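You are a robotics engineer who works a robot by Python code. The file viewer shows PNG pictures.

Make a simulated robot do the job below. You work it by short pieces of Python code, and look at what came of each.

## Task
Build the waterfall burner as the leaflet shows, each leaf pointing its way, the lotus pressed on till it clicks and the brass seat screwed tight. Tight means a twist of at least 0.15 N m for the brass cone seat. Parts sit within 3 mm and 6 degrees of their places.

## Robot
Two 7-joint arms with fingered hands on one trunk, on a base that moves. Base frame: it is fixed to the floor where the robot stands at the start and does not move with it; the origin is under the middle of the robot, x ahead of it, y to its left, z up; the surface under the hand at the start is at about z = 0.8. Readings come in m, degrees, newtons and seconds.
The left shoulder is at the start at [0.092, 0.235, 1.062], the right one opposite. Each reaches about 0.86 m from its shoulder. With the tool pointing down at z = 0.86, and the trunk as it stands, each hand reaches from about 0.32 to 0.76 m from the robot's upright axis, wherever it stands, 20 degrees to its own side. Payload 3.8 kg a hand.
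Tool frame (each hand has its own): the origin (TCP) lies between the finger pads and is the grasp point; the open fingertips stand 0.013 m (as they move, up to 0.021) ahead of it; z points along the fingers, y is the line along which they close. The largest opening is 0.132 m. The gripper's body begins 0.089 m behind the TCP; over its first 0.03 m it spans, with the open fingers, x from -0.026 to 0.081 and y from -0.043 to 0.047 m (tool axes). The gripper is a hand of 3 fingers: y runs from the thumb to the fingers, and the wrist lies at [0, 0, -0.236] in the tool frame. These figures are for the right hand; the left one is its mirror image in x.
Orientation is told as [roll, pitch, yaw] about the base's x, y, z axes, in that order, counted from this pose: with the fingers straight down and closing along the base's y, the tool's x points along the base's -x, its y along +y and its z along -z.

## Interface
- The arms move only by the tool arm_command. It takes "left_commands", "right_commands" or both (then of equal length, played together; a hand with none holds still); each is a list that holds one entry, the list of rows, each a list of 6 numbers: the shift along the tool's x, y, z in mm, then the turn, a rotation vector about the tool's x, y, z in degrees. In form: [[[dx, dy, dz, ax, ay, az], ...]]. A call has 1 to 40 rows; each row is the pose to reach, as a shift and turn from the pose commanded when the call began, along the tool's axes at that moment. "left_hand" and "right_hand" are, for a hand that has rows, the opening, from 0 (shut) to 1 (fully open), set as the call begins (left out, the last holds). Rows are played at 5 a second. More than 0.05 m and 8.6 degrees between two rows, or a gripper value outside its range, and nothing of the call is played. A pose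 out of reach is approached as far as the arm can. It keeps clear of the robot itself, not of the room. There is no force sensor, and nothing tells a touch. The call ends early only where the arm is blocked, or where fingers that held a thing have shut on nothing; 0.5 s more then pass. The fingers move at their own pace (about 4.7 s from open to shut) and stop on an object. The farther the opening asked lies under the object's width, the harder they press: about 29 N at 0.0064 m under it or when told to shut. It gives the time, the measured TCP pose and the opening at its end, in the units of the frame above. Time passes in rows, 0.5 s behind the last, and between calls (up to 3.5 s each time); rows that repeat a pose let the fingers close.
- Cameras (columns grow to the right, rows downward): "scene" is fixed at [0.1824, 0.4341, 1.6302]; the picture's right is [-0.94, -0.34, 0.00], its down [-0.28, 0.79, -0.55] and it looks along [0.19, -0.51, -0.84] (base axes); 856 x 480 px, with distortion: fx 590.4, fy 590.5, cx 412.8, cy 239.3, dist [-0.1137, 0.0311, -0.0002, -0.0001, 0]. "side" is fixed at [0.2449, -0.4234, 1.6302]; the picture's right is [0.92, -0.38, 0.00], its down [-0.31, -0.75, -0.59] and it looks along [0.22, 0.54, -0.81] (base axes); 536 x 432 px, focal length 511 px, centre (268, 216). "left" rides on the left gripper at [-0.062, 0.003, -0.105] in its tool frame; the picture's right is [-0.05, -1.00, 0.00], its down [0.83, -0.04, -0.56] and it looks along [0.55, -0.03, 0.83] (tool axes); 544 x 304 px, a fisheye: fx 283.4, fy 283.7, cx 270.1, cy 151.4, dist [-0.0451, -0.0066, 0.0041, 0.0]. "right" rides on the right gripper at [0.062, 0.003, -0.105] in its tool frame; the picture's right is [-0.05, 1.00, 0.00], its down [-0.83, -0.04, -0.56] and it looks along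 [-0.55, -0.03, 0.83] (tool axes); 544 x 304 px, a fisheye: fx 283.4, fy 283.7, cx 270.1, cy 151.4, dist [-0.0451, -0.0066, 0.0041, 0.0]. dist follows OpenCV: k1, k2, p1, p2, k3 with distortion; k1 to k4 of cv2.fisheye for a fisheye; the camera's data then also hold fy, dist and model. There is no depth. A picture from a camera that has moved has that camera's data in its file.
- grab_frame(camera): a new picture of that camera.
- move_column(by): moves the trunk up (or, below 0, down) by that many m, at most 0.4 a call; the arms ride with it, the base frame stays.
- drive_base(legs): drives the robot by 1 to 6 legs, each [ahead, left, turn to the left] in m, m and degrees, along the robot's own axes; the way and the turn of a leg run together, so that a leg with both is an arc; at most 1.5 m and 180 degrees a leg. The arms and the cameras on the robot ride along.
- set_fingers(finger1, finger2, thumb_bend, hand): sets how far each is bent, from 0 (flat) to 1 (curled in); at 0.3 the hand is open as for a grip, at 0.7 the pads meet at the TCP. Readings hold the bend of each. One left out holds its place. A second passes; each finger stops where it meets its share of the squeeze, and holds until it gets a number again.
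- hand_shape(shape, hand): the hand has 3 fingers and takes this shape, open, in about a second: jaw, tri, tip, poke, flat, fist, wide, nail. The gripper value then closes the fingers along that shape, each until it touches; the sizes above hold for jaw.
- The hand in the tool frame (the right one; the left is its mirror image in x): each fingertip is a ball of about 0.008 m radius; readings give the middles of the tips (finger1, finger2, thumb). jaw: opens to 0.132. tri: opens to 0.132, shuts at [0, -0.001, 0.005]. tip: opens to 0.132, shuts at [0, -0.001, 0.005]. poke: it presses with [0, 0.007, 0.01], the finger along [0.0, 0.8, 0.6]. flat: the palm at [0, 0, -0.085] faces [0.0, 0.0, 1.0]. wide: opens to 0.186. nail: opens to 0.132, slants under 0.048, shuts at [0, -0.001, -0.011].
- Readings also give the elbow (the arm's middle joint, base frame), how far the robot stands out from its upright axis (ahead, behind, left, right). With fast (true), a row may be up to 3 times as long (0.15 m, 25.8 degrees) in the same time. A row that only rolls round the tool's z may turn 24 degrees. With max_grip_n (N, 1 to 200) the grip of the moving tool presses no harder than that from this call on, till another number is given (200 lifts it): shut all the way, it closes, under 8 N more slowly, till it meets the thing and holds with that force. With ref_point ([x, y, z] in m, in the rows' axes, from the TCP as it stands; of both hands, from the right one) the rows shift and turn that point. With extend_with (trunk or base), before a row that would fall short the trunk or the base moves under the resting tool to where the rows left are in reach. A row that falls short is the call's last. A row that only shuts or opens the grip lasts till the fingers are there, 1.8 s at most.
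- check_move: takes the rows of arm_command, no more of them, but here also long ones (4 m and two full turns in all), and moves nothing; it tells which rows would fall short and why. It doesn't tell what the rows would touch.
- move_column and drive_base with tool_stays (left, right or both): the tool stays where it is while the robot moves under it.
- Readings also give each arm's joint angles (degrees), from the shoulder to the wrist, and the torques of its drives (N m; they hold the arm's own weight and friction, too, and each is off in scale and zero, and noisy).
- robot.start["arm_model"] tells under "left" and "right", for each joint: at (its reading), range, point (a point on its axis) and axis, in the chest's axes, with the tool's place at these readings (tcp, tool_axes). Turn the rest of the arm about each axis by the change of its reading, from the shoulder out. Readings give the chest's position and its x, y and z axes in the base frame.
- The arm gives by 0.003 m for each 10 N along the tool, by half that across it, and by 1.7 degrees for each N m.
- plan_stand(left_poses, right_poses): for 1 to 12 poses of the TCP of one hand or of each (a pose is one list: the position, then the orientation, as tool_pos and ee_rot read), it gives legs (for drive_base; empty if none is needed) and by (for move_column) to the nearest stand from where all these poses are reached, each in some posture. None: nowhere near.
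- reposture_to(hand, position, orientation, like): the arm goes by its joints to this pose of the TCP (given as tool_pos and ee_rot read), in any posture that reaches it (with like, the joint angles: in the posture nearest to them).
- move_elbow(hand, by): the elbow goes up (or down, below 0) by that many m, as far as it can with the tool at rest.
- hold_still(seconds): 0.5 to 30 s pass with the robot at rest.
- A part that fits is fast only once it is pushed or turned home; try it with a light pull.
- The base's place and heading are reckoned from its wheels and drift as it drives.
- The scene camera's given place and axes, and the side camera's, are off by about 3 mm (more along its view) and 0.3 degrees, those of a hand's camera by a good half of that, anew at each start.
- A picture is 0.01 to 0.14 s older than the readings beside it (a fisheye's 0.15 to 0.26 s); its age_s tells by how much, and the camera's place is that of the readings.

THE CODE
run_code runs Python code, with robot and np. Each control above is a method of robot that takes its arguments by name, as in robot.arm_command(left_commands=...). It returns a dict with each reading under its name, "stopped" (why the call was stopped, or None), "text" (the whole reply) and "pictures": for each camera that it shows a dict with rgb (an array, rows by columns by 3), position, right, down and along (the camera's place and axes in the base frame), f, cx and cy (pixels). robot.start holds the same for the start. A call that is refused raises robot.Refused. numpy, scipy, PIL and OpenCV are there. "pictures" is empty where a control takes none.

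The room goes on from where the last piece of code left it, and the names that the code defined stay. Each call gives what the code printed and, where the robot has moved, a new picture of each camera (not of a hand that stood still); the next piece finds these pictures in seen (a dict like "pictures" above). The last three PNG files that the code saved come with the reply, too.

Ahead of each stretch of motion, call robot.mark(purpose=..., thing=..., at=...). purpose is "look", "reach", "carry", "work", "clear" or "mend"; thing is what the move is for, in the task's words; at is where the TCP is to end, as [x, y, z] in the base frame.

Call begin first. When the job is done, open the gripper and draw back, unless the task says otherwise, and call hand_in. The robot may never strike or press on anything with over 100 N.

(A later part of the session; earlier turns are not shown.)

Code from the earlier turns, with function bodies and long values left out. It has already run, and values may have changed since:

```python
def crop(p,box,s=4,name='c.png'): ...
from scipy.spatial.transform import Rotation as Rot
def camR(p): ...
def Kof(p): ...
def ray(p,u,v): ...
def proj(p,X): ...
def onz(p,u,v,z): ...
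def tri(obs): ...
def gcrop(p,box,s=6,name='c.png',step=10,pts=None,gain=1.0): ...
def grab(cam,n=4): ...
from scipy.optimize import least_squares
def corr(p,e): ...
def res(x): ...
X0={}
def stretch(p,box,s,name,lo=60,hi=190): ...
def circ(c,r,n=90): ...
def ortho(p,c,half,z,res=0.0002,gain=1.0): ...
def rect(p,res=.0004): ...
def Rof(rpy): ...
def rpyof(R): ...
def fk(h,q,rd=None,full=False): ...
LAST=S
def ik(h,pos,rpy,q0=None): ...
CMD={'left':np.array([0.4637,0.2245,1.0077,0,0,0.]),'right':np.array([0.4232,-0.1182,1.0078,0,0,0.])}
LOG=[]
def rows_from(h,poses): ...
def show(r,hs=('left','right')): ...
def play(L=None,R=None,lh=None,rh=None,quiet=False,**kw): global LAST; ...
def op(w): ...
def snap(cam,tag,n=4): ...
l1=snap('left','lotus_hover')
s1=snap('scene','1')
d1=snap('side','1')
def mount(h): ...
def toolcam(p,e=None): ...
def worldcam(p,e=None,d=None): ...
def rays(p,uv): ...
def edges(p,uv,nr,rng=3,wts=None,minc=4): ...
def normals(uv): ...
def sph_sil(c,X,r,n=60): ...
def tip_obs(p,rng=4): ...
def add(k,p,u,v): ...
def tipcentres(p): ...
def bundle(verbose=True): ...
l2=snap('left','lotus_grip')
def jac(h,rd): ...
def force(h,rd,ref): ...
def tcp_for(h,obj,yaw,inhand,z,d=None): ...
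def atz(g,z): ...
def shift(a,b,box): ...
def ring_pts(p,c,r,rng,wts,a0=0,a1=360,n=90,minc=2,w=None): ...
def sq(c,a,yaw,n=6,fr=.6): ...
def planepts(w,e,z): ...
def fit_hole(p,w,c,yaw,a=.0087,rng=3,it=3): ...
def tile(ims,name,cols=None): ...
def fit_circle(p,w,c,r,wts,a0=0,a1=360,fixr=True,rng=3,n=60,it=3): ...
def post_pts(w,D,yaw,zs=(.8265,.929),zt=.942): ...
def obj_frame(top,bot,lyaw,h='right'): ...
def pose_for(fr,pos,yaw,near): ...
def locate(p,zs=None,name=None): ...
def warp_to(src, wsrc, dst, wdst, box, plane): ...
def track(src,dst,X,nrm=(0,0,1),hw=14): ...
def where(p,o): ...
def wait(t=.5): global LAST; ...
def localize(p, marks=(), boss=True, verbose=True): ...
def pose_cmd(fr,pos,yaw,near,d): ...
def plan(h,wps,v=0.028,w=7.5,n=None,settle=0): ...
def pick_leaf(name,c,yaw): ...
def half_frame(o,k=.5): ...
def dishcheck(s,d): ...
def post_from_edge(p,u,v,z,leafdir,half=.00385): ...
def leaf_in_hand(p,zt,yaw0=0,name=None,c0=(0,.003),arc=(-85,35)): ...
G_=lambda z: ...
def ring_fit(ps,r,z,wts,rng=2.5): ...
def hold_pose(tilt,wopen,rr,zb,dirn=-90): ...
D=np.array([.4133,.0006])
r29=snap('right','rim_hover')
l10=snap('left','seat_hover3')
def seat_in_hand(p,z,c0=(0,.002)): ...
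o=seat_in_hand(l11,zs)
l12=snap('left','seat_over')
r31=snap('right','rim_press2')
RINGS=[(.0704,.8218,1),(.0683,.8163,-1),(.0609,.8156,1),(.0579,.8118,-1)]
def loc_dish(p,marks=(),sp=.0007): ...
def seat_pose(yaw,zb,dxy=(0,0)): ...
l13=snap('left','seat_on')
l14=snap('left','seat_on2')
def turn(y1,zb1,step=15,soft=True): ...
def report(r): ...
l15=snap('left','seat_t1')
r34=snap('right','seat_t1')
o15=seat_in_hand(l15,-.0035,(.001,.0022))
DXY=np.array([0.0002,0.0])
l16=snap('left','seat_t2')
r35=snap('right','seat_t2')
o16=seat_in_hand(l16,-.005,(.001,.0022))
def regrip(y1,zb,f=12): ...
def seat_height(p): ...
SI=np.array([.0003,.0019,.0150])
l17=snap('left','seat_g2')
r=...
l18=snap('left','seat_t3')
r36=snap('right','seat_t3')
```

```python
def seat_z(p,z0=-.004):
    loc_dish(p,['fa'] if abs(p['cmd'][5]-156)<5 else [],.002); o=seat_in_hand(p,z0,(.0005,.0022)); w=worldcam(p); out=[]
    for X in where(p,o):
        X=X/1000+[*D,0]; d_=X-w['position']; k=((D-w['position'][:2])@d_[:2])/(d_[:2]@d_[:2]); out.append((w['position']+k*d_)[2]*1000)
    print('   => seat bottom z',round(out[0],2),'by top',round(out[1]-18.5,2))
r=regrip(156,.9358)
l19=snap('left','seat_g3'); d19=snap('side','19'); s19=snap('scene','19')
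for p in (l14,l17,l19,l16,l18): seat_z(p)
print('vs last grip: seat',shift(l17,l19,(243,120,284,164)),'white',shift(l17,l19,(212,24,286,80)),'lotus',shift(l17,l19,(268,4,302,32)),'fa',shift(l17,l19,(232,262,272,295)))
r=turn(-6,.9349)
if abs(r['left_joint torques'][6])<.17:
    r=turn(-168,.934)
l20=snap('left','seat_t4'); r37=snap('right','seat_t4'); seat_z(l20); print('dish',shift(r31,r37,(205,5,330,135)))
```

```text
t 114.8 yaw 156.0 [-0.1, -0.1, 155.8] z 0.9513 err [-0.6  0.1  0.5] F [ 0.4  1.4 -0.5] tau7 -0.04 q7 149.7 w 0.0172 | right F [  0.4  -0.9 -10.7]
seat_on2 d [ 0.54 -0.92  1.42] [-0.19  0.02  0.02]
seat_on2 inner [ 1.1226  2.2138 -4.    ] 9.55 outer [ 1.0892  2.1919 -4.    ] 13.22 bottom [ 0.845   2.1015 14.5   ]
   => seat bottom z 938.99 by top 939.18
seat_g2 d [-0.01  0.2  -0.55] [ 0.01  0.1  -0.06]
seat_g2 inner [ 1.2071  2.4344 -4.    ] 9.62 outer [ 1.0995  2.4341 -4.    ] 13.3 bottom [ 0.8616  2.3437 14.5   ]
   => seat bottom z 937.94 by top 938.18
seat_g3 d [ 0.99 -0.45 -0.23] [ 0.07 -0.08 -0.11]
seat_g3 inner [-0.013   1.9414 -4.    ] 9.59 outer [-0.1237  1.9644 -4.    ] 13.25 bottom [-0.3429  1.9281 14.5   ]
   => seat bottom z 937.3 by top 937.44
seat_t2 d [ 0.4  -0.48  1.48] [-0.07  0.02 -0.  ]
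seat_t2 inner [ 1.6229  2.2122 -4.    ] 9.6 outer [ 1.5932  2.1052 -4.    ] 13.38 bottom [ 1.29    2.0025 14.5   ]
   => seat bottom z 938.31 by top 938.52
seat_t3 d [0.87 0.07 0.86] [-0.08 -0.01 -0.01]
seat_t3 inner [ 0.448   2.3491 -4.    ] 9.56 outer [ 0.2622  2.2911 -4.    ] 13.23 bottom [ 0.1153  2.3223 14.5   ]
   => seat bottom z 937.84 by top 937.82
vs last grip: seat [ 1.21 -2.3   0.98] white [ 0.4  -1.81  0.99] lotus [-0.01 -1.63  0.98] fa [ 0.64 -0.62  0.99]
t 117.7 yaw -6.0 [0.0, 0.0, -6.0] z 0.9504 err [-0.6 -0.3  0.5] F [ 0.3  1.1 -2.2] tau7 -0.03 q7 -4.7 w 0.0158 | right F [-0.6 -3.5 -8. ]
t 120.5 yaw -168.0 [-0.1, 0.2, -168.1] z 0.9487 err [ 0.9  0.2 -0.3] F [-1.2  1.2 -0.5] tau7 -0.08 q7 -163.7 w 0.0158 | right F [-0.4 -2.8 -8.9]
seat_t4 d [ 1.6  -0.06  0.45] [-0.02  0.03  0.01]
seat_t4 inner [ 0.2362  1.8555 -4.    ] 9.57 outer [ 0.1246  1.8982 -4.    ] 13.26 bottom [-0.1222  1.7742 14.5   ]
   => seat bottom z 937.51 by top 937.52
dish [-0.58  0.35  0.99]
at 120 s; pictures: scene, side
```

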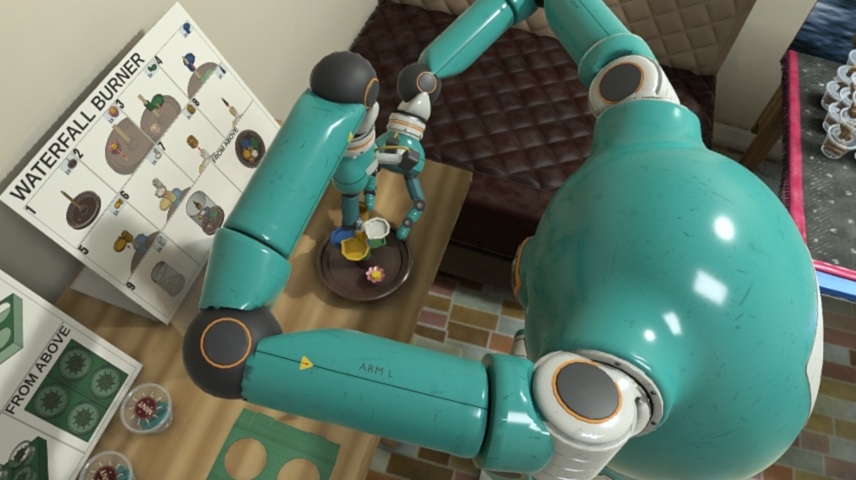

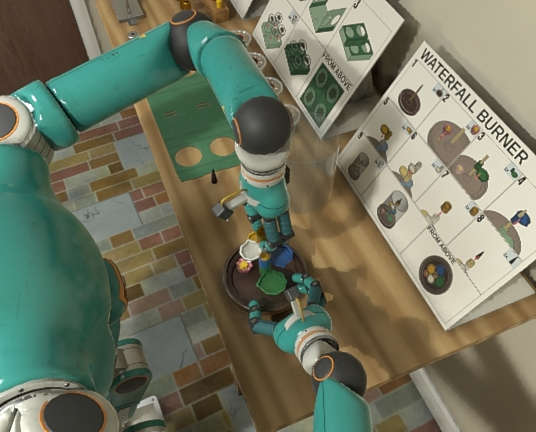

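```python
SI=np.array([.0001,.0018,.0150]); DXY=np.array([-.0001,0.0001])
def stroke(zb,tag):
    r=regrip(156,zb)
    p=snap('left','seat_g'+tag); seat_z(p)
    r=turn(-6,zb-.0007,18)
    if abs(r['left_joint torques'][6])<.16: r=turn(-168,zb-.0014,18)
    q=snap('right','seat_t'+tag); print('dish',shift(r31,q,(205,5,330,135)))
    return r,p
r,l21=stroke(.935,'4')
if abs(r['left_joint torques'][6])<.16: r,l22=stroke(.9343,'5')
l23=snap('left','seat_t5'); seat_z(l23)
gcrop(l23,(190,20,340,180),5,'b.png',gain=1.3)
```

```text
t 125.6 yaw 156.0 [0.3, 0.0, 155.8] z 0.9502 err [ 0.5 -0.5  0.2] F [-0.6  0.8 -0.8] tau7 -0.01 q7 150.4 w 0.0178 | right F [ 0.  -2.8 -8.7]
seat_g4 d [0.5  0.15 0.21] [-0.    0.1  -0.09]
seat_g4 inner [ 0.8401  2.4759 -4.    ] 9.54 outer [ 0.7004  2.4943 -4.    ] 13.2 bottom [ 0.6538  2.4138 14.5   ]
   => seat bottom z 937.22 by top 937.11
t 128.1 yaw -6.0 [-0.2, 0.2, -6.3] z 0.9495 err [-0.2 -1.   0.2] F [1.  2.9 0.6] tau7 -0.06 q7 -5.1 w 0.0177 | right F [ 0.2 -1.9 -9.2]
t 130.4 yaw -168.0 [0.0, -0.1, -168.3] z 0.9489 err [-1.3  0.3  0.3] F [ 2.4 -0.4 -2.1] tau7 0.0 q7 -163.9 w 0.0176 | right F [-0.4 -0.6 -9.5]
dish [-1.04  0.28  0.99]
t 136.5 yaw 156.0 [0.0, 0.0, 156.0] z 0.9485 err [ 1.  -0.3 -0.8] F [-0.1  0.4  0.1] tau7 0.09 q7 150.6 w 0.0187 | right F [-0.3 -2.  -9.1]
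seat_g5 d [ 1.2   0.13 -0.48] [ 0.08 -0.01 -0.05]
seat_g5 inner [ 0.1251  2.7285 -4.    ] 9.56 outer [ 0.0613  2.6862 -4.    ] 13.26 bottom [-0.1113  2.6391 14.5   ]
   => seat bottom z 935.66 by top 935.75
t 139.0 yaw -6.0 [-0.2, 0.2, -6.5] z 0.948 err [-1.2 -1.2 -0.6] F [3.2 3.  0.7] tau7 -0.03 q7 -4.8 w 0.0178 | right F [-0.5 -4.  -7.4]
t 141.4 yaw -168.0 [0.4, 0.4, -167.5] z 0.9492 err [3.9 0.4 1.3] F [-7.9  1.9 -0.3] tau7 -0.31 q7 -163.2 w 0.0155 | right F [ 0.7 -2.6 -8.6]
dish [2.41 0.26 0.84]
seat_t5 d [2.97 1.6  1.18] [0.1 0.  0. ]
seat_t5 inner [ 1.3188  0.6513 -4.    ] 9.33 outer [ 2.8812  0.8489 -4.    ] 13.36 bottom [ 2.7901  2.5763 14.5   ]
   => seat bottom z 945.42 by top 943.97
at 141 s; pictures: scene, side, b.png
```

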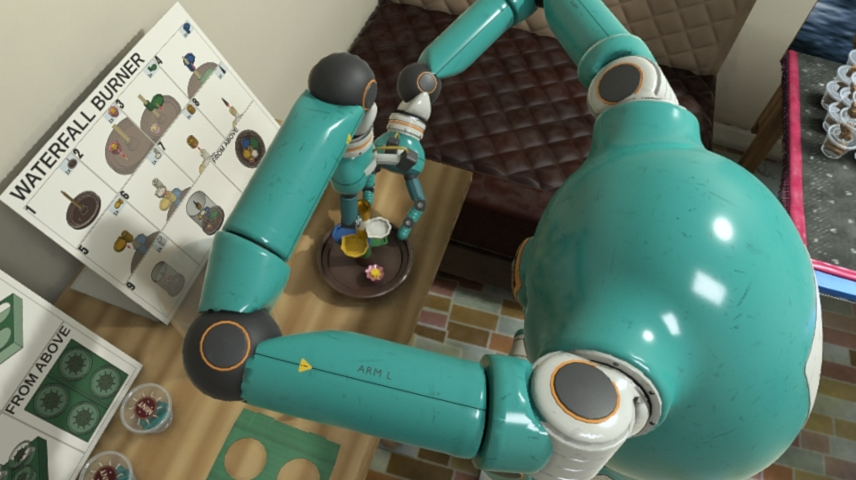

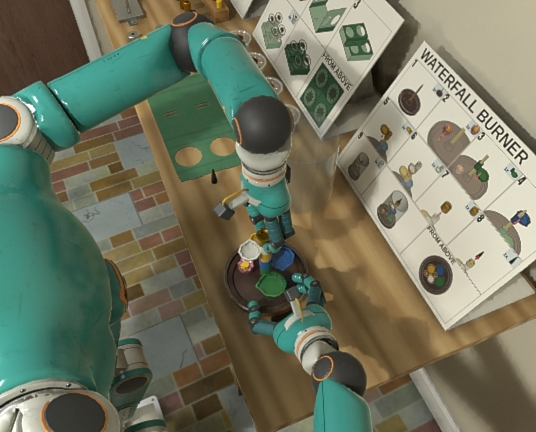

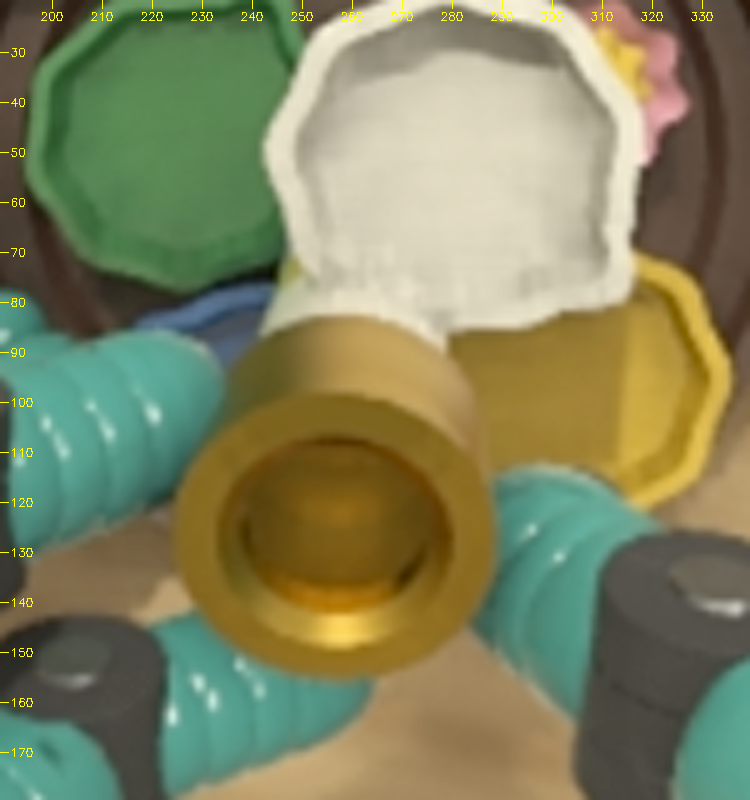

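```python
tq=[LAST['left_joint torques'][6]]
for i in range(2):
    r=wait(); report(r); tq.append(r['left_joint torques'][6])
free=[rd['left_joint torques'][6] for rd,c in LOG if 18<rd['time']<84]
run=[rd['left_joint torques'][6] for rd,c in LOG if 92<rd['time']<140 and c['left'][5]<100]
print('tight',tq,'free',np.mean(free),np.std(free),'running',np.mean(run))
show(r)
l24=snap('left','tight'); r38=snap('right','tight'); s20=snap('scene','20'); d20=snap('side','20')
def dish_pose(ps,x0=None,tilt=True):
    x=np.r_[D,0,0,0] if x0 is None else np.array(x0,float)
    def camin(p,x):
        w=worldcam(p); R=Rot.from_rotvec([x[3],x[4],0]).as_matrix(); q=dict(w); q['position']=R.T@(w['position']-[x[0],x[1],.8+x[2]])+[0,0,.8]
        for k in ('right','down','along'): q[k]=R.T@w[k]
        return q
    for it in range(5):
        ES=[(p,r_,z,ring_pts(p,[0,0,z],r_,2.5 if it<2 else 1.25,[sg*.33]*3,n=180,minc=2.5,w=camin(p,x))) for p in ps for r_,z,sg in RINGS]
        def f(x):
            cs={id(p):camin(p,x) for p in ps}
            return np.concatenate([x[2:]/(np.array([.005,.05,.05]) if tilt else 1e-6)]+[np.tanh((np.hypot(*planepts(cs[id(p)],e,z)[:,:2].T)-r_)/(.002 if it<2 else .0008)) for p,r_,z,e in ES if len(e)])
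        x=least_squares(f,x,x_scale=[.001,.001,.001,.01,.01]).x
    print('dish at',np.round(x[:2],4),'dz',round(x[2]*1000,2),'tilt',np.round(np.degrees(x[3:]),2)); return x
dish_pose([s19,d19]); dish_pose([s20,d20])
tile([gcrop(p,(305,185,425,310),5,None,gain=1.4) for p in (s19,s20)]+[gcrop(p,(210,210,330,335),5,None,gain=1.4) for p in (d19,d20)],'a.png',2)
tile([gcrop(p,(130,0,410,220),2.5,None,gain=1.3,step=20) for p in (r37,r38)],'b.png')
```

```text
t 141.9 yaw -168.0 [0.3, -0.1, -167.6] z 0.9495 err [ 3.8 -0.   1.6] F [-7.9  1.   0.2] tau7 -0.24 q7 -163.5 w 0.0155 | right F [ 1.6 -2.5 -8.1]
t 142.4 yaw -168.0 [0.3, 0.0, -167.6] z 0.9494 err [ 3.8 -0.1  1.5] F [-8.   0.9  0.5] tau7 -0.28 q7 -163.5 w 0.0167 | right F [ 1.7 -2.4 -8. ]
tight [-0.31, -0.24, -0.28] free -0.01903225806451613 0.023189936458853457 running -0.05600000000000001
t 142.4 stopped None
left cmd [   0.4127    0.0024    0.9479    0.        0.     -168.    ] | err mm [ 3.8 -0.1  1.5] rot [0.3, 0.0, -167.6] w 0.0167
   q [120.5, 42.1, -60.6, 107.4, -78.3, 102.8, -163.5] tau [15.52, 1.69, 5.33, 1.62, 1.74, 0.0, -0.28]
   tips [[-0.0118, 0.0226, 0.0061], [0.0117, 0.0093, 0.003], [0.0008, -0.0134, 0.0034]] [0.61, 0.7, 0.66]
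right cmd [  0.4127  -0.0578   0.8347  12.3345  57.1501 -75.4104] | err mm [0.3 0.3 4.1] rot [12.2, 57.1, -75.7] w 0.0697
   q [83.0, 81.9, -68.5, 125.7, 125.6, -28.5, 26.0] tau [7.27, 7.53, 3.85, 0.02, -0.7, -0.24, 0.05]
   tips [[0.0114, 0.0418, 0.0052], [-0.0116, 0.0435, 0.0055], [0.0, -0.0441, 0.0039]] [0.49, 0.49, 0.49]
dish at [ 0.413  -0.0003] dz -0.52 tilt [ 0.42 -0.36]
dish at [ 0.414  -0.0036] dz 1.26 tilt [ 0.15 -2.4 ]
at 142 s; pictures: scene, side, a.png, b.png
```

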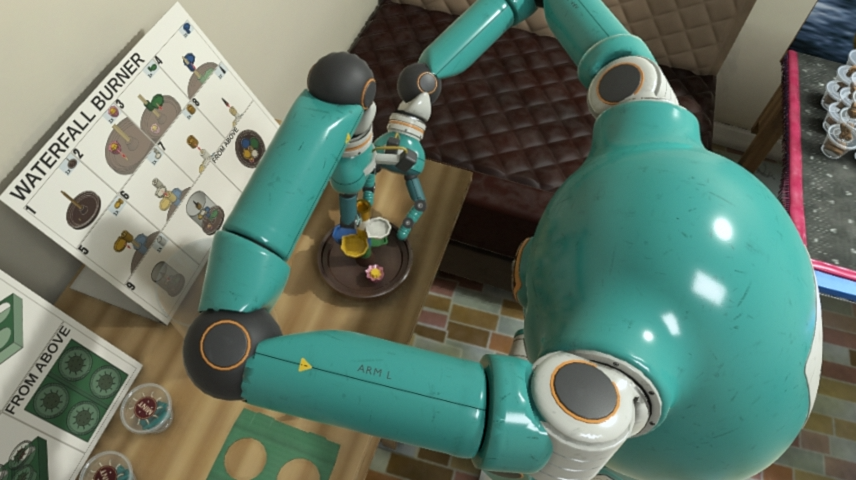

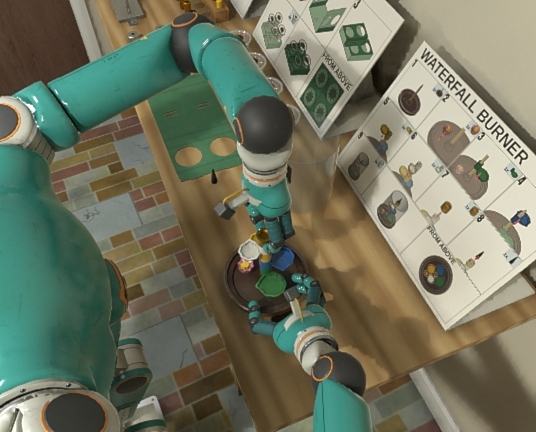

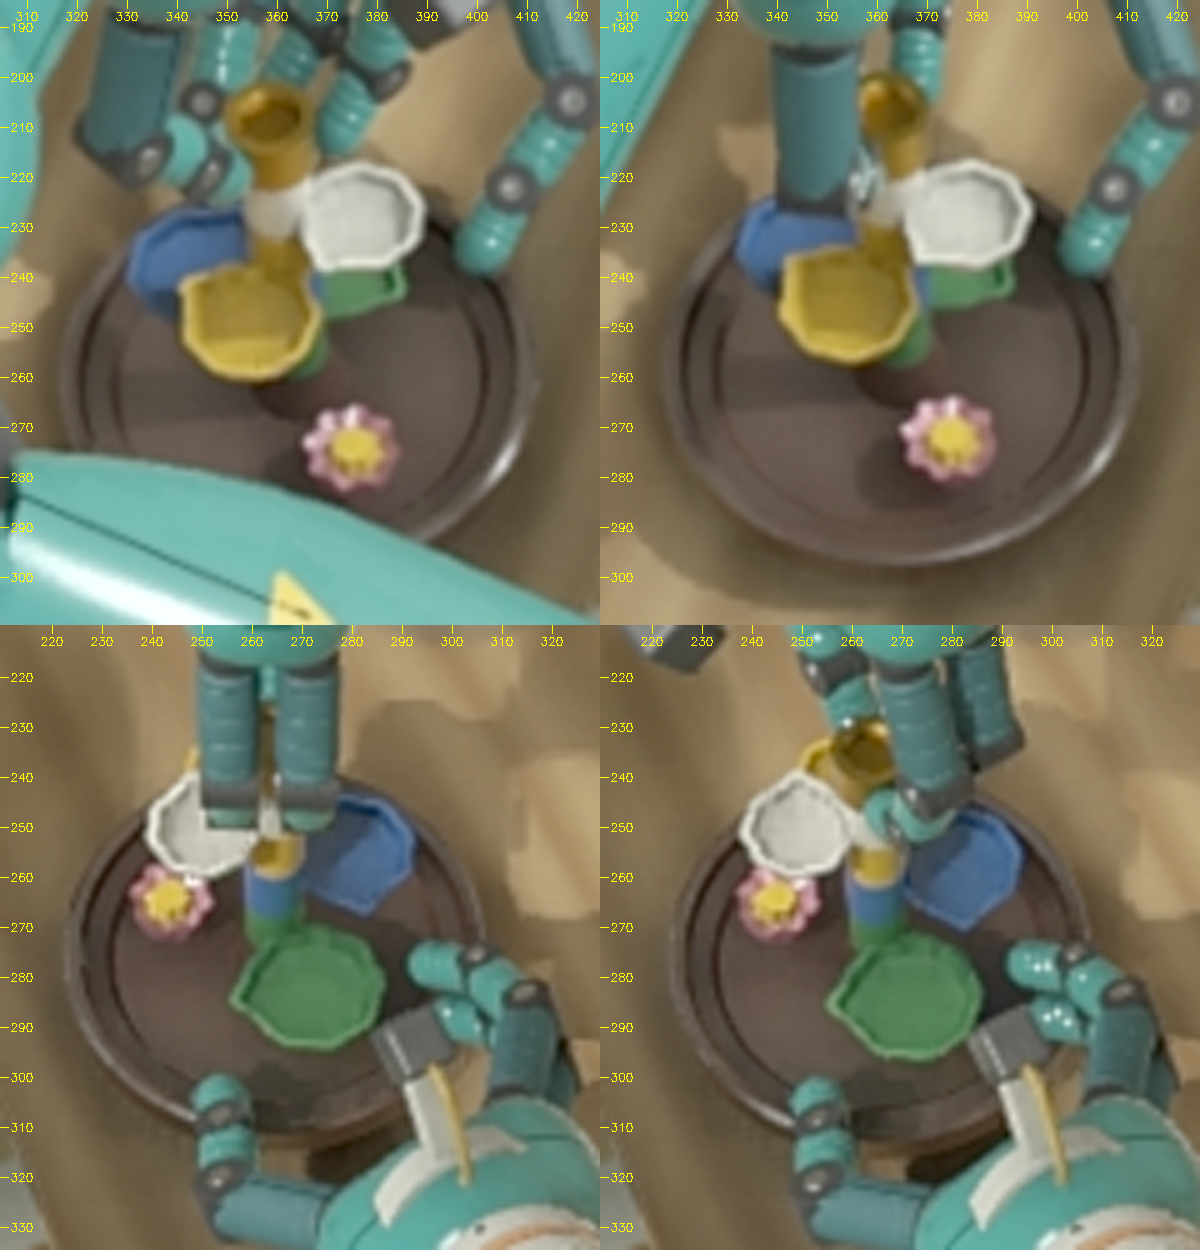

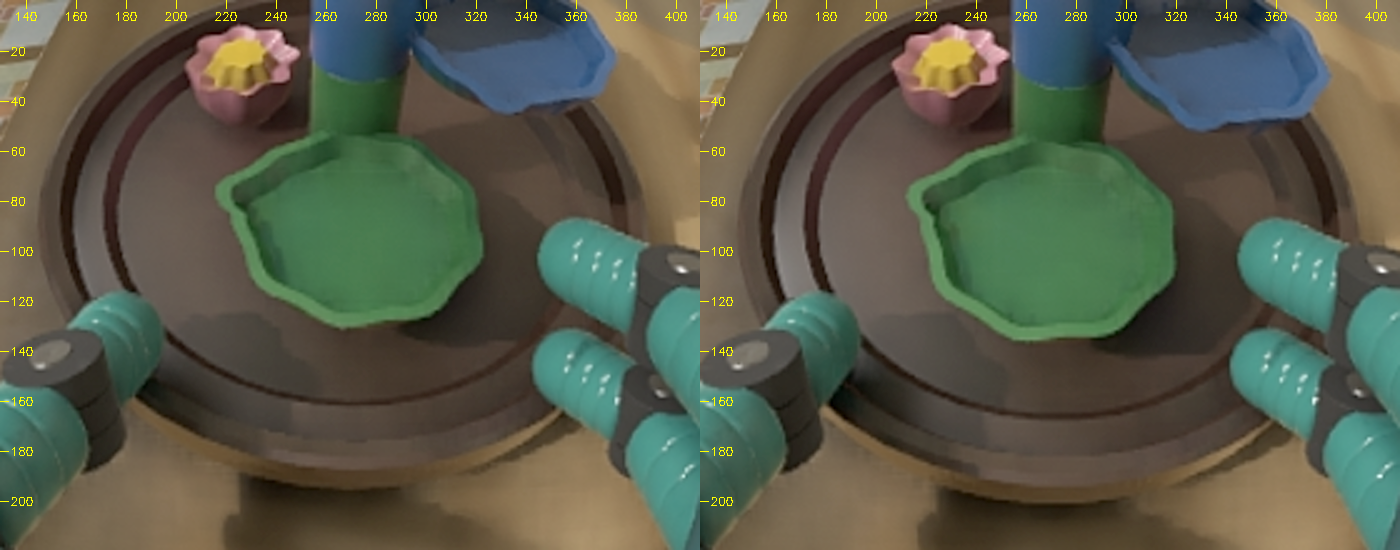

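```python
g=CMD['left'].copy()
robot.mark(purpose='mend',thing='dish',at=[float(g[0]+.008),float(g[1]-.001),float(g[2])])
r=play([g+k*np.array([.008,-.001,0,0,0,4]) for k in (.2,.5,.8,1)],quiet=True); report(r)
r=play([CMD['left']],lh=op(.036),quiet=True); report(r)
l25=snap('left','tight_open'); r39=snap('right','tight_open'); s21=snap('scene','21'); d21=snap('side','21')
x=dish_pose([s21,d21],[.414,-.003,0,0,0]); x=dish_pose([s21,d21],x,tilt=False); x_=dish_pose([s1,d1],tilt=False)
D=D+x[:2]-x_[:2]; print(D)
loc_dish(l25,[],.001)
show(r)
R=Rof(r['right_ee_rot']); T=np.array(r['right_tool_pos'])+np.array(r['right_fingertips'])@R.T; print(T,np.hypot(*(T[:,:2]-D).T))
gcrop(l25,(190,20,340,180),6,'b.png',gain=1.3,pts=np.vstack([proj(worldcam(l25),circ([*D,z],.0132,36)) for z in (.9345,.953)]))
```

```text
t 143.4 yaw -164.0 [0.0, 0.3, -163.9] z 0.9472 err [-0.7  0.1 -0.7] F [1.  1.3 1.5] tau7 -0.06 q7 -161.1 w 0.0172 | right F [ 0.3 -4.6 -5.6]
t 144.9 yaw -164.0 [0.0, 0.3, -164.0] z 0.9474 err [ 1.  -1.4 -0.5] F [-0.5  0.5  0.2] tau7 0.0 q7 -161.2 w 0.0369 | right F [ 0.6 -3.4 -7.7]
dish at [ 0.4144 -0.0044] dz 0.01 tilt [-1.76 -1.36]
dish at [ 0.4144 -0.0045] dz -0.0 tilt [-0. -0.]
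dish at [0.4134 0.0009] dz -0.0 tilt [-0.  0.]
[ 0.4142 -0.0048]
tight_open d [ 0.7  -0.37 -0.73] [-0.13 -0.03 -0.04]
t 144.9 stopped None
left cmd [   0.4207    0.0014    0.9479    0.        0.     -164.    ] | err mm [ 1.  -1.4 -0.5] rot [0.0, 0.3, -164.0] w 0.0369
   q [120.6, 42.3, -62.1, 106.5, -78.6, 101.8, -161.2] tau [15.6, 3.78, 5.39, -0.35, 0.02, 0.02, 0.0]
   tips [[-0.0116, 0.0262, 0.0054], [0.0118, 0.0256, 0.005], [0.0001, -0.0271, 0.0039]] [0.59, 0.59, 0.59]
right cmd [  0.4127  -0.0578   0.8347  12.3345  57.1501 -75.4104] | err mm [0.7 1.1 2.9] rot [11.5, 57.6, -76.3] w 0.0695
   q [82.0, 81.2, -68.2, 124.8, 126.7, -28.8, 24.6] tau [7.25, 8.08, 3.73, 0.82, -0.75, -0.41, -0.21]
   tips [[0.0114, 0.0418, 0.0052], [-0.0116, 0.0435, 0.0055], [-0.0001, -0.0439, 0.0044]] [0.49, 0.49, 0.48]
[[ 0.4534 -0.0435  0.849 ]
 [ 0.458  -0.0551  0.8296]
 [ 0.3699 -0.056   0.8305]] [0.0551 0.0667 0.0678]
at 145 s; pictures: scene, left, side, b.png
```

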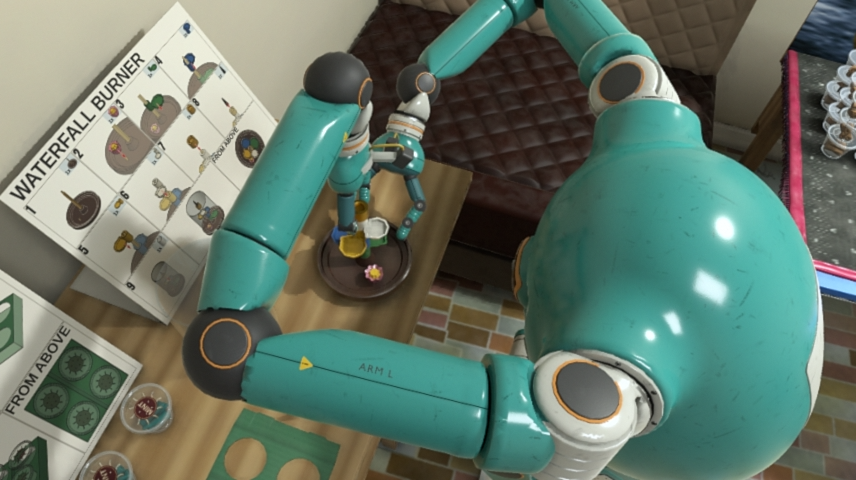

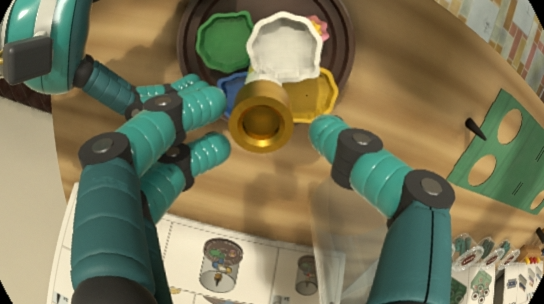

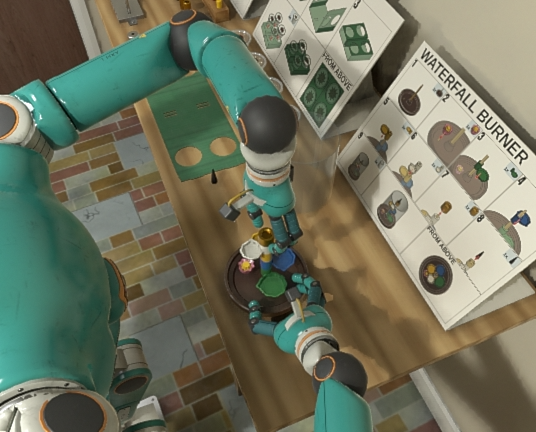

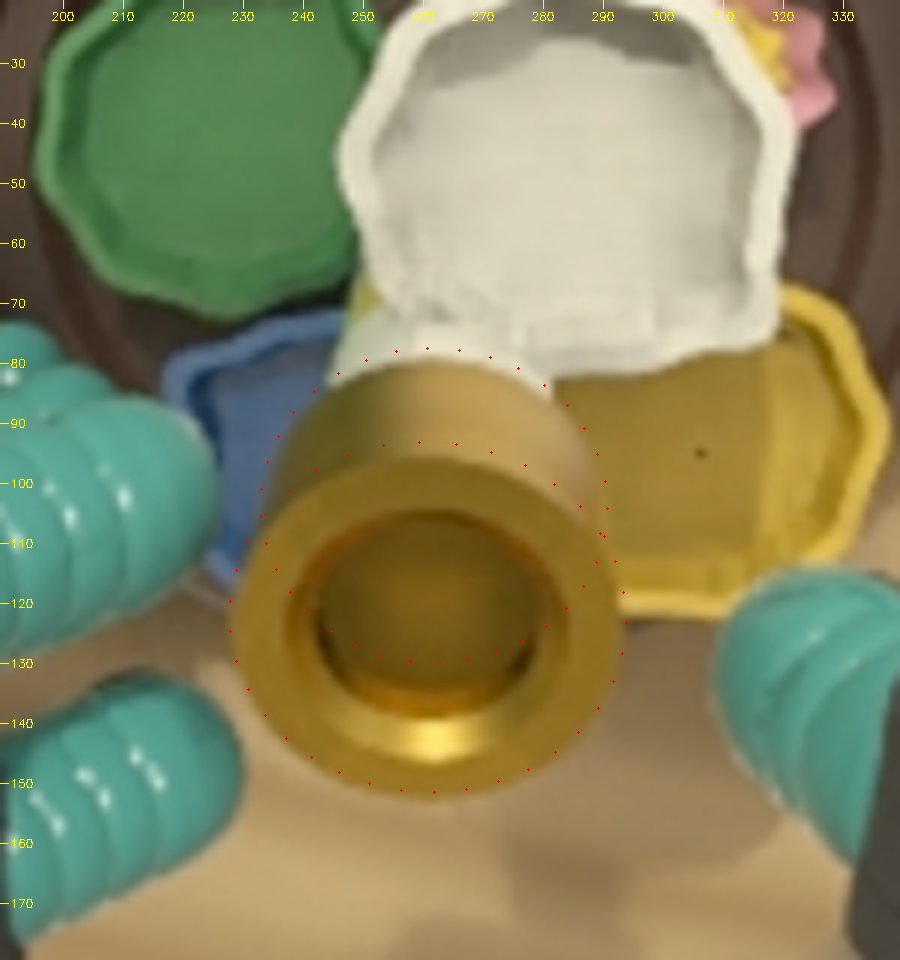

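```python
D=np.array([.4143,-.0047]); DXY=np.zeros(2); SI=np.array([.0002,.002,.0150])
robot.mark(purpose='work',thing='brass seat',at=[float(D[0]),float(D[1]),.9495])
HP=hold_pose(58,.07,.0722,.830); HP3=HP+[-.0006,-.0003,-.005,0,0,0]
y0=CMD['left'][5]; y1=105; n=14; wt=np.ones(n); wt[0]=.15; wt[1]=.5; wt[-1]=.4; u=np.cumsum(wt)/wt.sum()
Lp=[seat_pose(y0+(y1-y0)*k,.9345) for k in u]; Lp[0][:3]=(Lp[0][:3]+CMD['left'][:3])/2
g=CMD['right'].copy()
Rp=plan('right',[g+[0,.001,.0055,0,0,0],HP3+[0,0,.0075,0,0,0],HP3],n=n)
try: r=play(Lp,Rp,lh=op(.034),quiet=True)
except robot.Refused as e: print(e); raise
report(r)
l26=snap('left','tight_pre'); o=seat_in_hand(l26,-.0045,(.0002,.002))
assert np.hypot(*(o[0][:2]-SI[:2]))<.0025
r=play([CMD['left']],lh=0,max_grip_n=28,quiet=True); report(r)
l27=snap('left','tight_grip'); r40=snap('right','tight_grip'); seat_z(l27); REF=r
def twist(dy):
    r=play([seat_pose(CMD['left'][5]+dy*k,.9345,DXY) for k in (.5,1)],quiet=True); report(r)
    p=snap('left','tw'); q=snap('right','tw'); print('  seat in hand',shift(l27,p,(243,120,284,164)),'dish',shift(r40,q,(205,5,330,135)),r['left_fingertips']); return r
r=twist(-5)
```

```text
row 2 steps farther than a row can; nothing moved
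Traceback (most recent call last):
  File "code57", line 9, in <module>
    try: r=play(Lp,Rp,lh=op(.034),quiet=True)
           ~~~~^^^^^^^^^^^^^^^^^^^^^^^^^^^^^^
  File "code9", line 35, in play
    r=robot.arm_command(**a,**kw)
Refused: row 2 steps farther than a row can; nothing moved
at 145 s; pictures: scene, side
```

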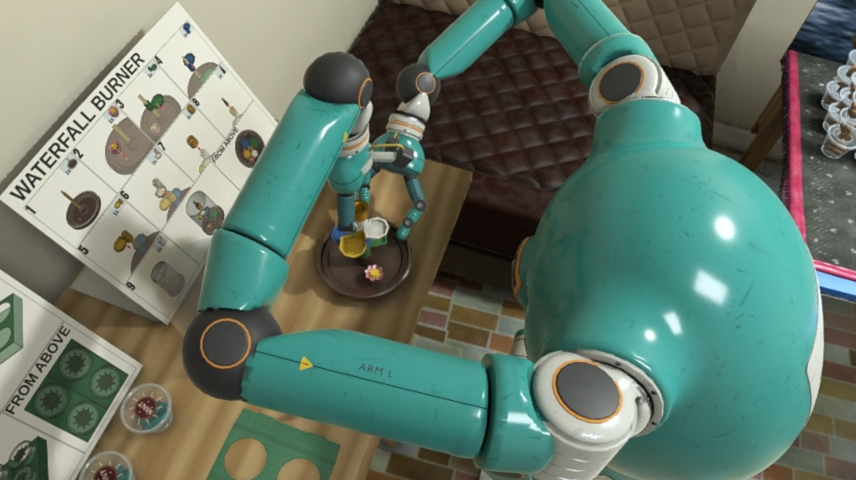

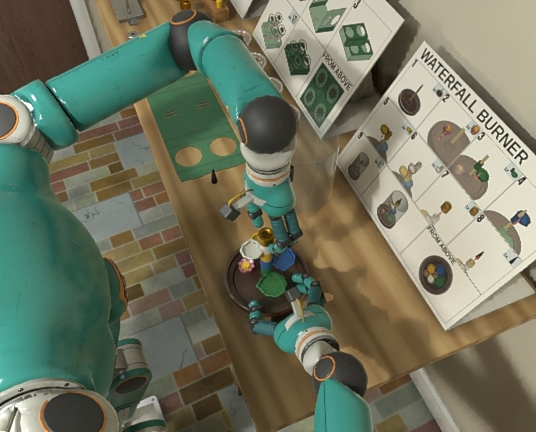

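```python
n=15; wt=np.ones(n); wt[0]=.1; wt[1]=.33; wt[-1]=.4; u=np.cumsum(wt)/wt.sum()
Lp=[seat_pose(y0+(y1-y0)*k,.9345) for k in u]; Lp[0][:3]=(Lp[0][:3]+CMD['left'][:3])/2
Rp=plan('right',[g+[0,.001,.0055,0,0,0],HP3+[0,0,.0075,0,0,0],HP3],n=n)
r=play(Lp,Rp,quiet=True)
report(r)
l26=snap('left','tight_pre'); o=seat_in_hand(l26,-.0045,(.0002,.002))
assert np.hypot(*(o[0][:2]-SI[:2]))<.0025
r=play([CMD['left']],lh=0,max_grip_n=28,quiet=True); report(r)
l27=snap('left','tight_grip'); r40=snap('right','tight_grip'); seat_z(l27); REF=r
def twist(dy):
    r=play([seat_pose(CMD['left'][5]+dy*k,.9345,DXY) for k in (.5,1)],quiet=True); report(r)
    p=snap('left','tw'); q=snap('right','tw'); print('  seat in hand',shift(l27,p,(243,120,284,164)),'dish',shift(r40,q,(205,5,330,135)),r['left_fingertips']); return r
r=twist(-5)
```

```text
t 148.5 yaw 105.0 [0.0, 0.0, 104.9] z 0.9493 err [-0.7 -1.5 -0.2] F [-0.2  0.5  0.7] tau7 0.02 q7 102.1 w 0.0369 | right F [  2.6   0.9 -15.4]
tight_pre inner [ 0.4247  2.3407 -4.5   ] 10.59 outer [-1.796   1.3084 -4.5   ] 13.06 bottom [-1.5255  1.4555 14.    ]
t 150.2 yaw 105.0 [0.0, 0.0, 104.9] z 0.9492 err [-0.6 -1.7 -0.3] F [-0.8  1.2  0.6] tau7 0.04 q7 102.1 w 0.018 | right F [  2.    1.4 -15.5]
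tight_grip d [-0.22 -1.91  0.02] [-0.03 -0.03  0.  ]
tight_grip inner [ 1.309   2.4175 -4.    ] 9.92 outer [-1.5839  1.0924 -4.    ] 13.08 bottom [-1.4574  1.1794 14.5   ]
   => seat bottom z 935.29 by top 935.02
t 151.3 yaw 100.0 [-0.1, 0.0, 100.2] z 0.9505 err [-0.2 -2.   1. ] F [0.5 1.9 1.2] tau7 -0.09 q7 97.6 w 0.0179 | right F [  2.1   1.5 -15.5]
  seat in hand [ 1.48 -0.49  0.96] dish [-0.37  0.1   0.99] [[-0.012, 0.0153, 0.0055], [0.0115, 0.0134, 0.004], [0.0001, -0.0168, 0.003]]
at 151 s; pictures: scene, right, left, side
```

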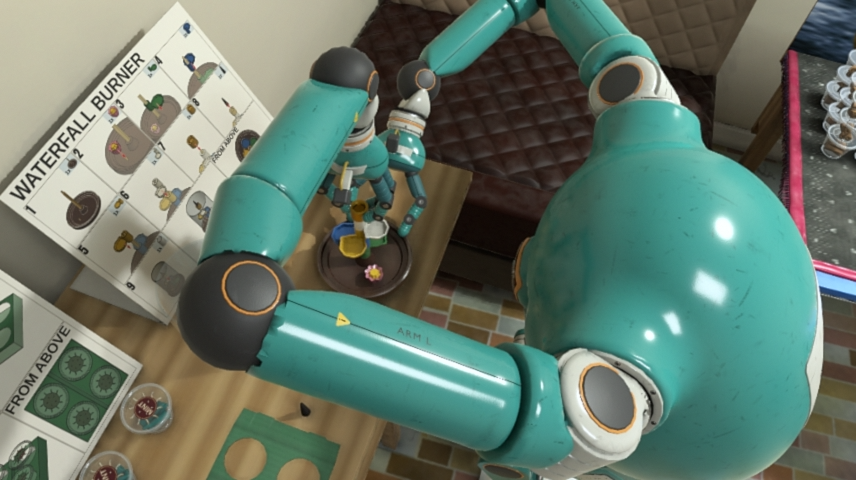

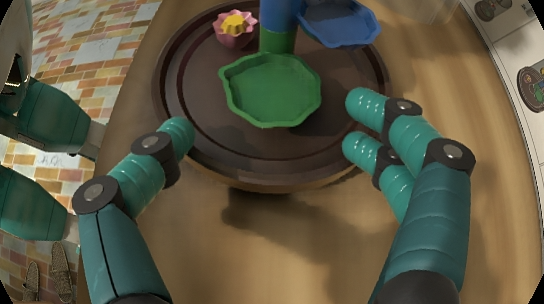

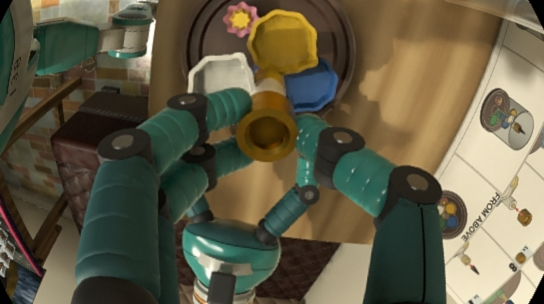

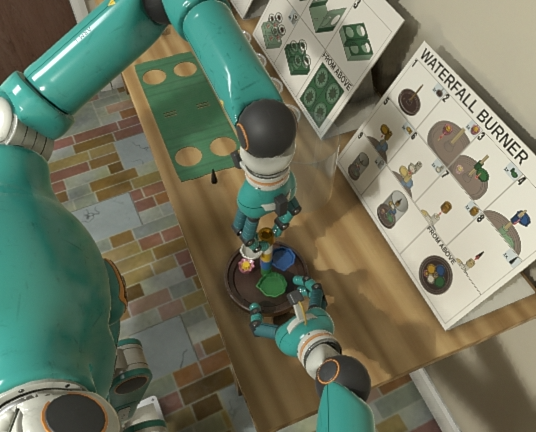

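```python
for i in range(4):
    r=twist(-5)
    if r['left_joint torques'][6]<-.32 or np.hypot(*force('left',r,REF)[0][:2])>9: break
```

```text
t 152.0 yaw 95.0 [0.1, -0.1, 95.4] z 0.9505 err [-0.2 -2.2  1. ] F [1.6 3.  1. ] tau7 -0.24 q7 93.0 w 0.0179 | right F [  2.1   2.2 -15.7]
  seat in hand [ 1.55 -0.89  0.92] dish [-0.33  0.15  0.99] [[-0.0118, 0.0161, 0.0054], [0.0115, 0.0134, 0.004], [0.0001, -0.0168, 0.003]]
t 152.6 yaw 90.0 [0.1, 0.0, 90.4] z 0.9504 err [-0.3 -2.1  0.9] F [1.4 4.9 0.7] tau7 -0.28 q7 88.3 w 0.018 | right F [  2.3   1.2 -16. ]
  seat in hand [ 1.46 -0.9   0.84] dish [-0.49  0.14  0.99] [[-0.0118, 0.0161, 0.0054], [0.0115, 0.0134, 0.004], [0.0001, -0.0168, 0.003]]
t 153.2 yaw 85.0 [0.2, 0.2, 85.7] z 0.9492 err [-0.5 -1.3 -0.3] F [2.8 5.6 1.4] tau7 -0.28 q7 83.5 w 0.018 | right F [  2.1   1.1 -16. ]
  seat in hand [-0.52 -1.28  0.77] dish [-0.19  0.18  0.99] [[-0.0118, 0.0161, 0.0054], [0.0115, 0.0134, 0.004], [0.0001, -0.0168, 0.003]]
t 153.9 yaw 80.0 [0.0, 0.1, 80.5] z 0.9492 err [-0.7 -1.2 -0.3] F [3.6 5.6 1.4] tau7 -0.26 q7 78.9 w 0.018 | right F [  1.9   0.9 -15.5]
  seat in hand [-0.6   0.16  0.69] dish [-0.28  0.24  0.99] [[-0.0118, 0.0161, 0.0054], [0.0115, 0.0134, 0.004], [0.0001, -0.0168, 0.003]]
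at 154 s; pictures: scene, left, side
```

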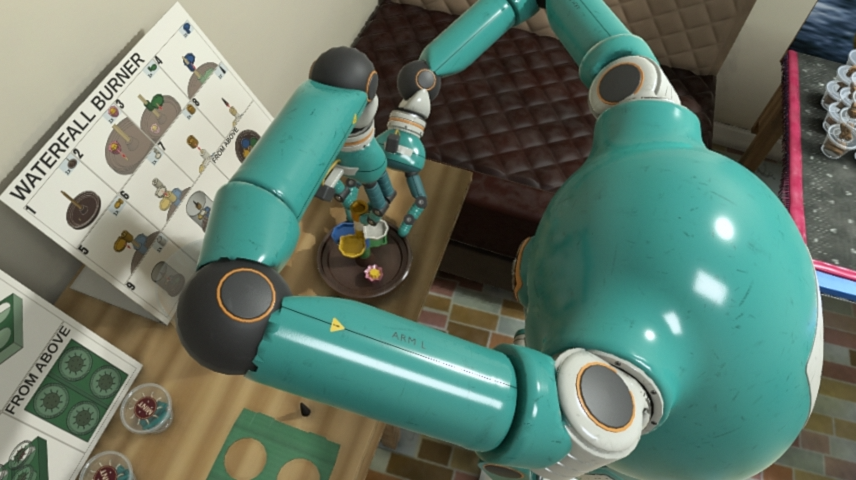

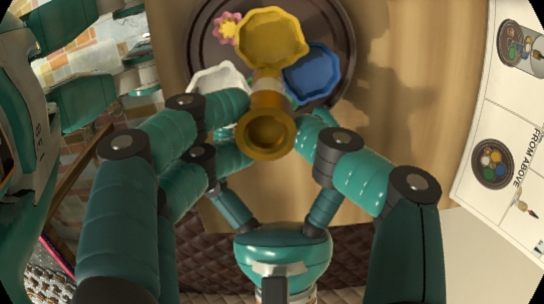

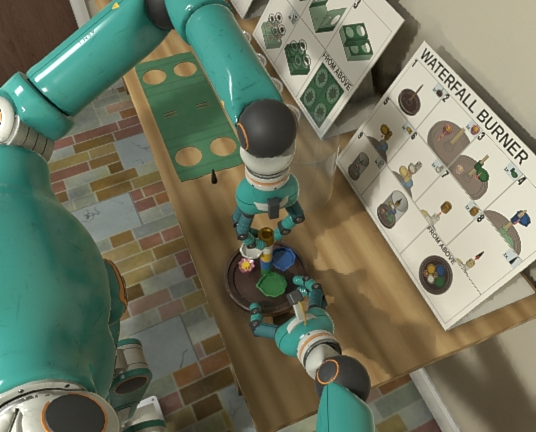

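```python
robot.mark(purpose='clear',thing='brass seat',at=[float(CMD['left'][0]),float(CMD['left'][1]),.985])
r=play([CMD['left']+[0,0,0,0,0,.5]],lh=op(.04),quiet=True); report(r)
l28=snap('left','seat_done'); r41=snap('right','seat_done'); s22=snap('scene','22'); d22=snap('side','22')
seat_z(l28)
# the cone's shape from the earlier close views
cx,cy=X0['cone'][:2]; ims=[]
for p,hw in ((l2,36),(l10,30),(l1,30)):
    w=worldcam(p); m=proj(w,[cx,cy,.82]).astype(int); m[1]=max(m[1],hw)
    pts=np.vstack([proj(w,circ([cx,cy,z],r_,20)) for z,r_ in ((.8002,.007),(.82,.0047),(.8395,.002))])
    ims.append(gcrop(p,(m[0]-hw,m[1]-hw,m[0]+hw,m[1]+hw),240/hw,None,pts=pts,gain=1.6))
tile(ims,'a.png')
w=worldcam(l28)
gcrop(l28,(215,80,315,180),9,'b.png',gain=1.5,pts=np.vstack([proj(w,circ([*D,z],r_,36)) for z,r_ in ((.9537,.0095),(.9517,.0076),(.9477,.0076))]))
print(X0['cone'])
```

```text
t 154.6 yaw 80.5 [0.0, 0.2, 80.4] z 0.9497 err [-0.  -1.6  0.2] F [1.9 3.6 0.1] tau7 -0.1 q7 78.7 w 0.0222 | right F [  1.9   0.5 -15.6]
seat_done d [ 0.14 -2.38  0.39] [-0.28  0.13 -0.03]
seat_done inner [ 0.4874  1.984  -4.    ] 9.86 outer [-2.6421  1.9177 -4.    ] 13.01 bottom [-2.762   2.1929 14.5   ]
   => seat bottom z 934.29 by top 934.51
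[0.4022 0.2549 0.8403]
at 155 s; pictures: scene, left, side, a.png, b.png
```

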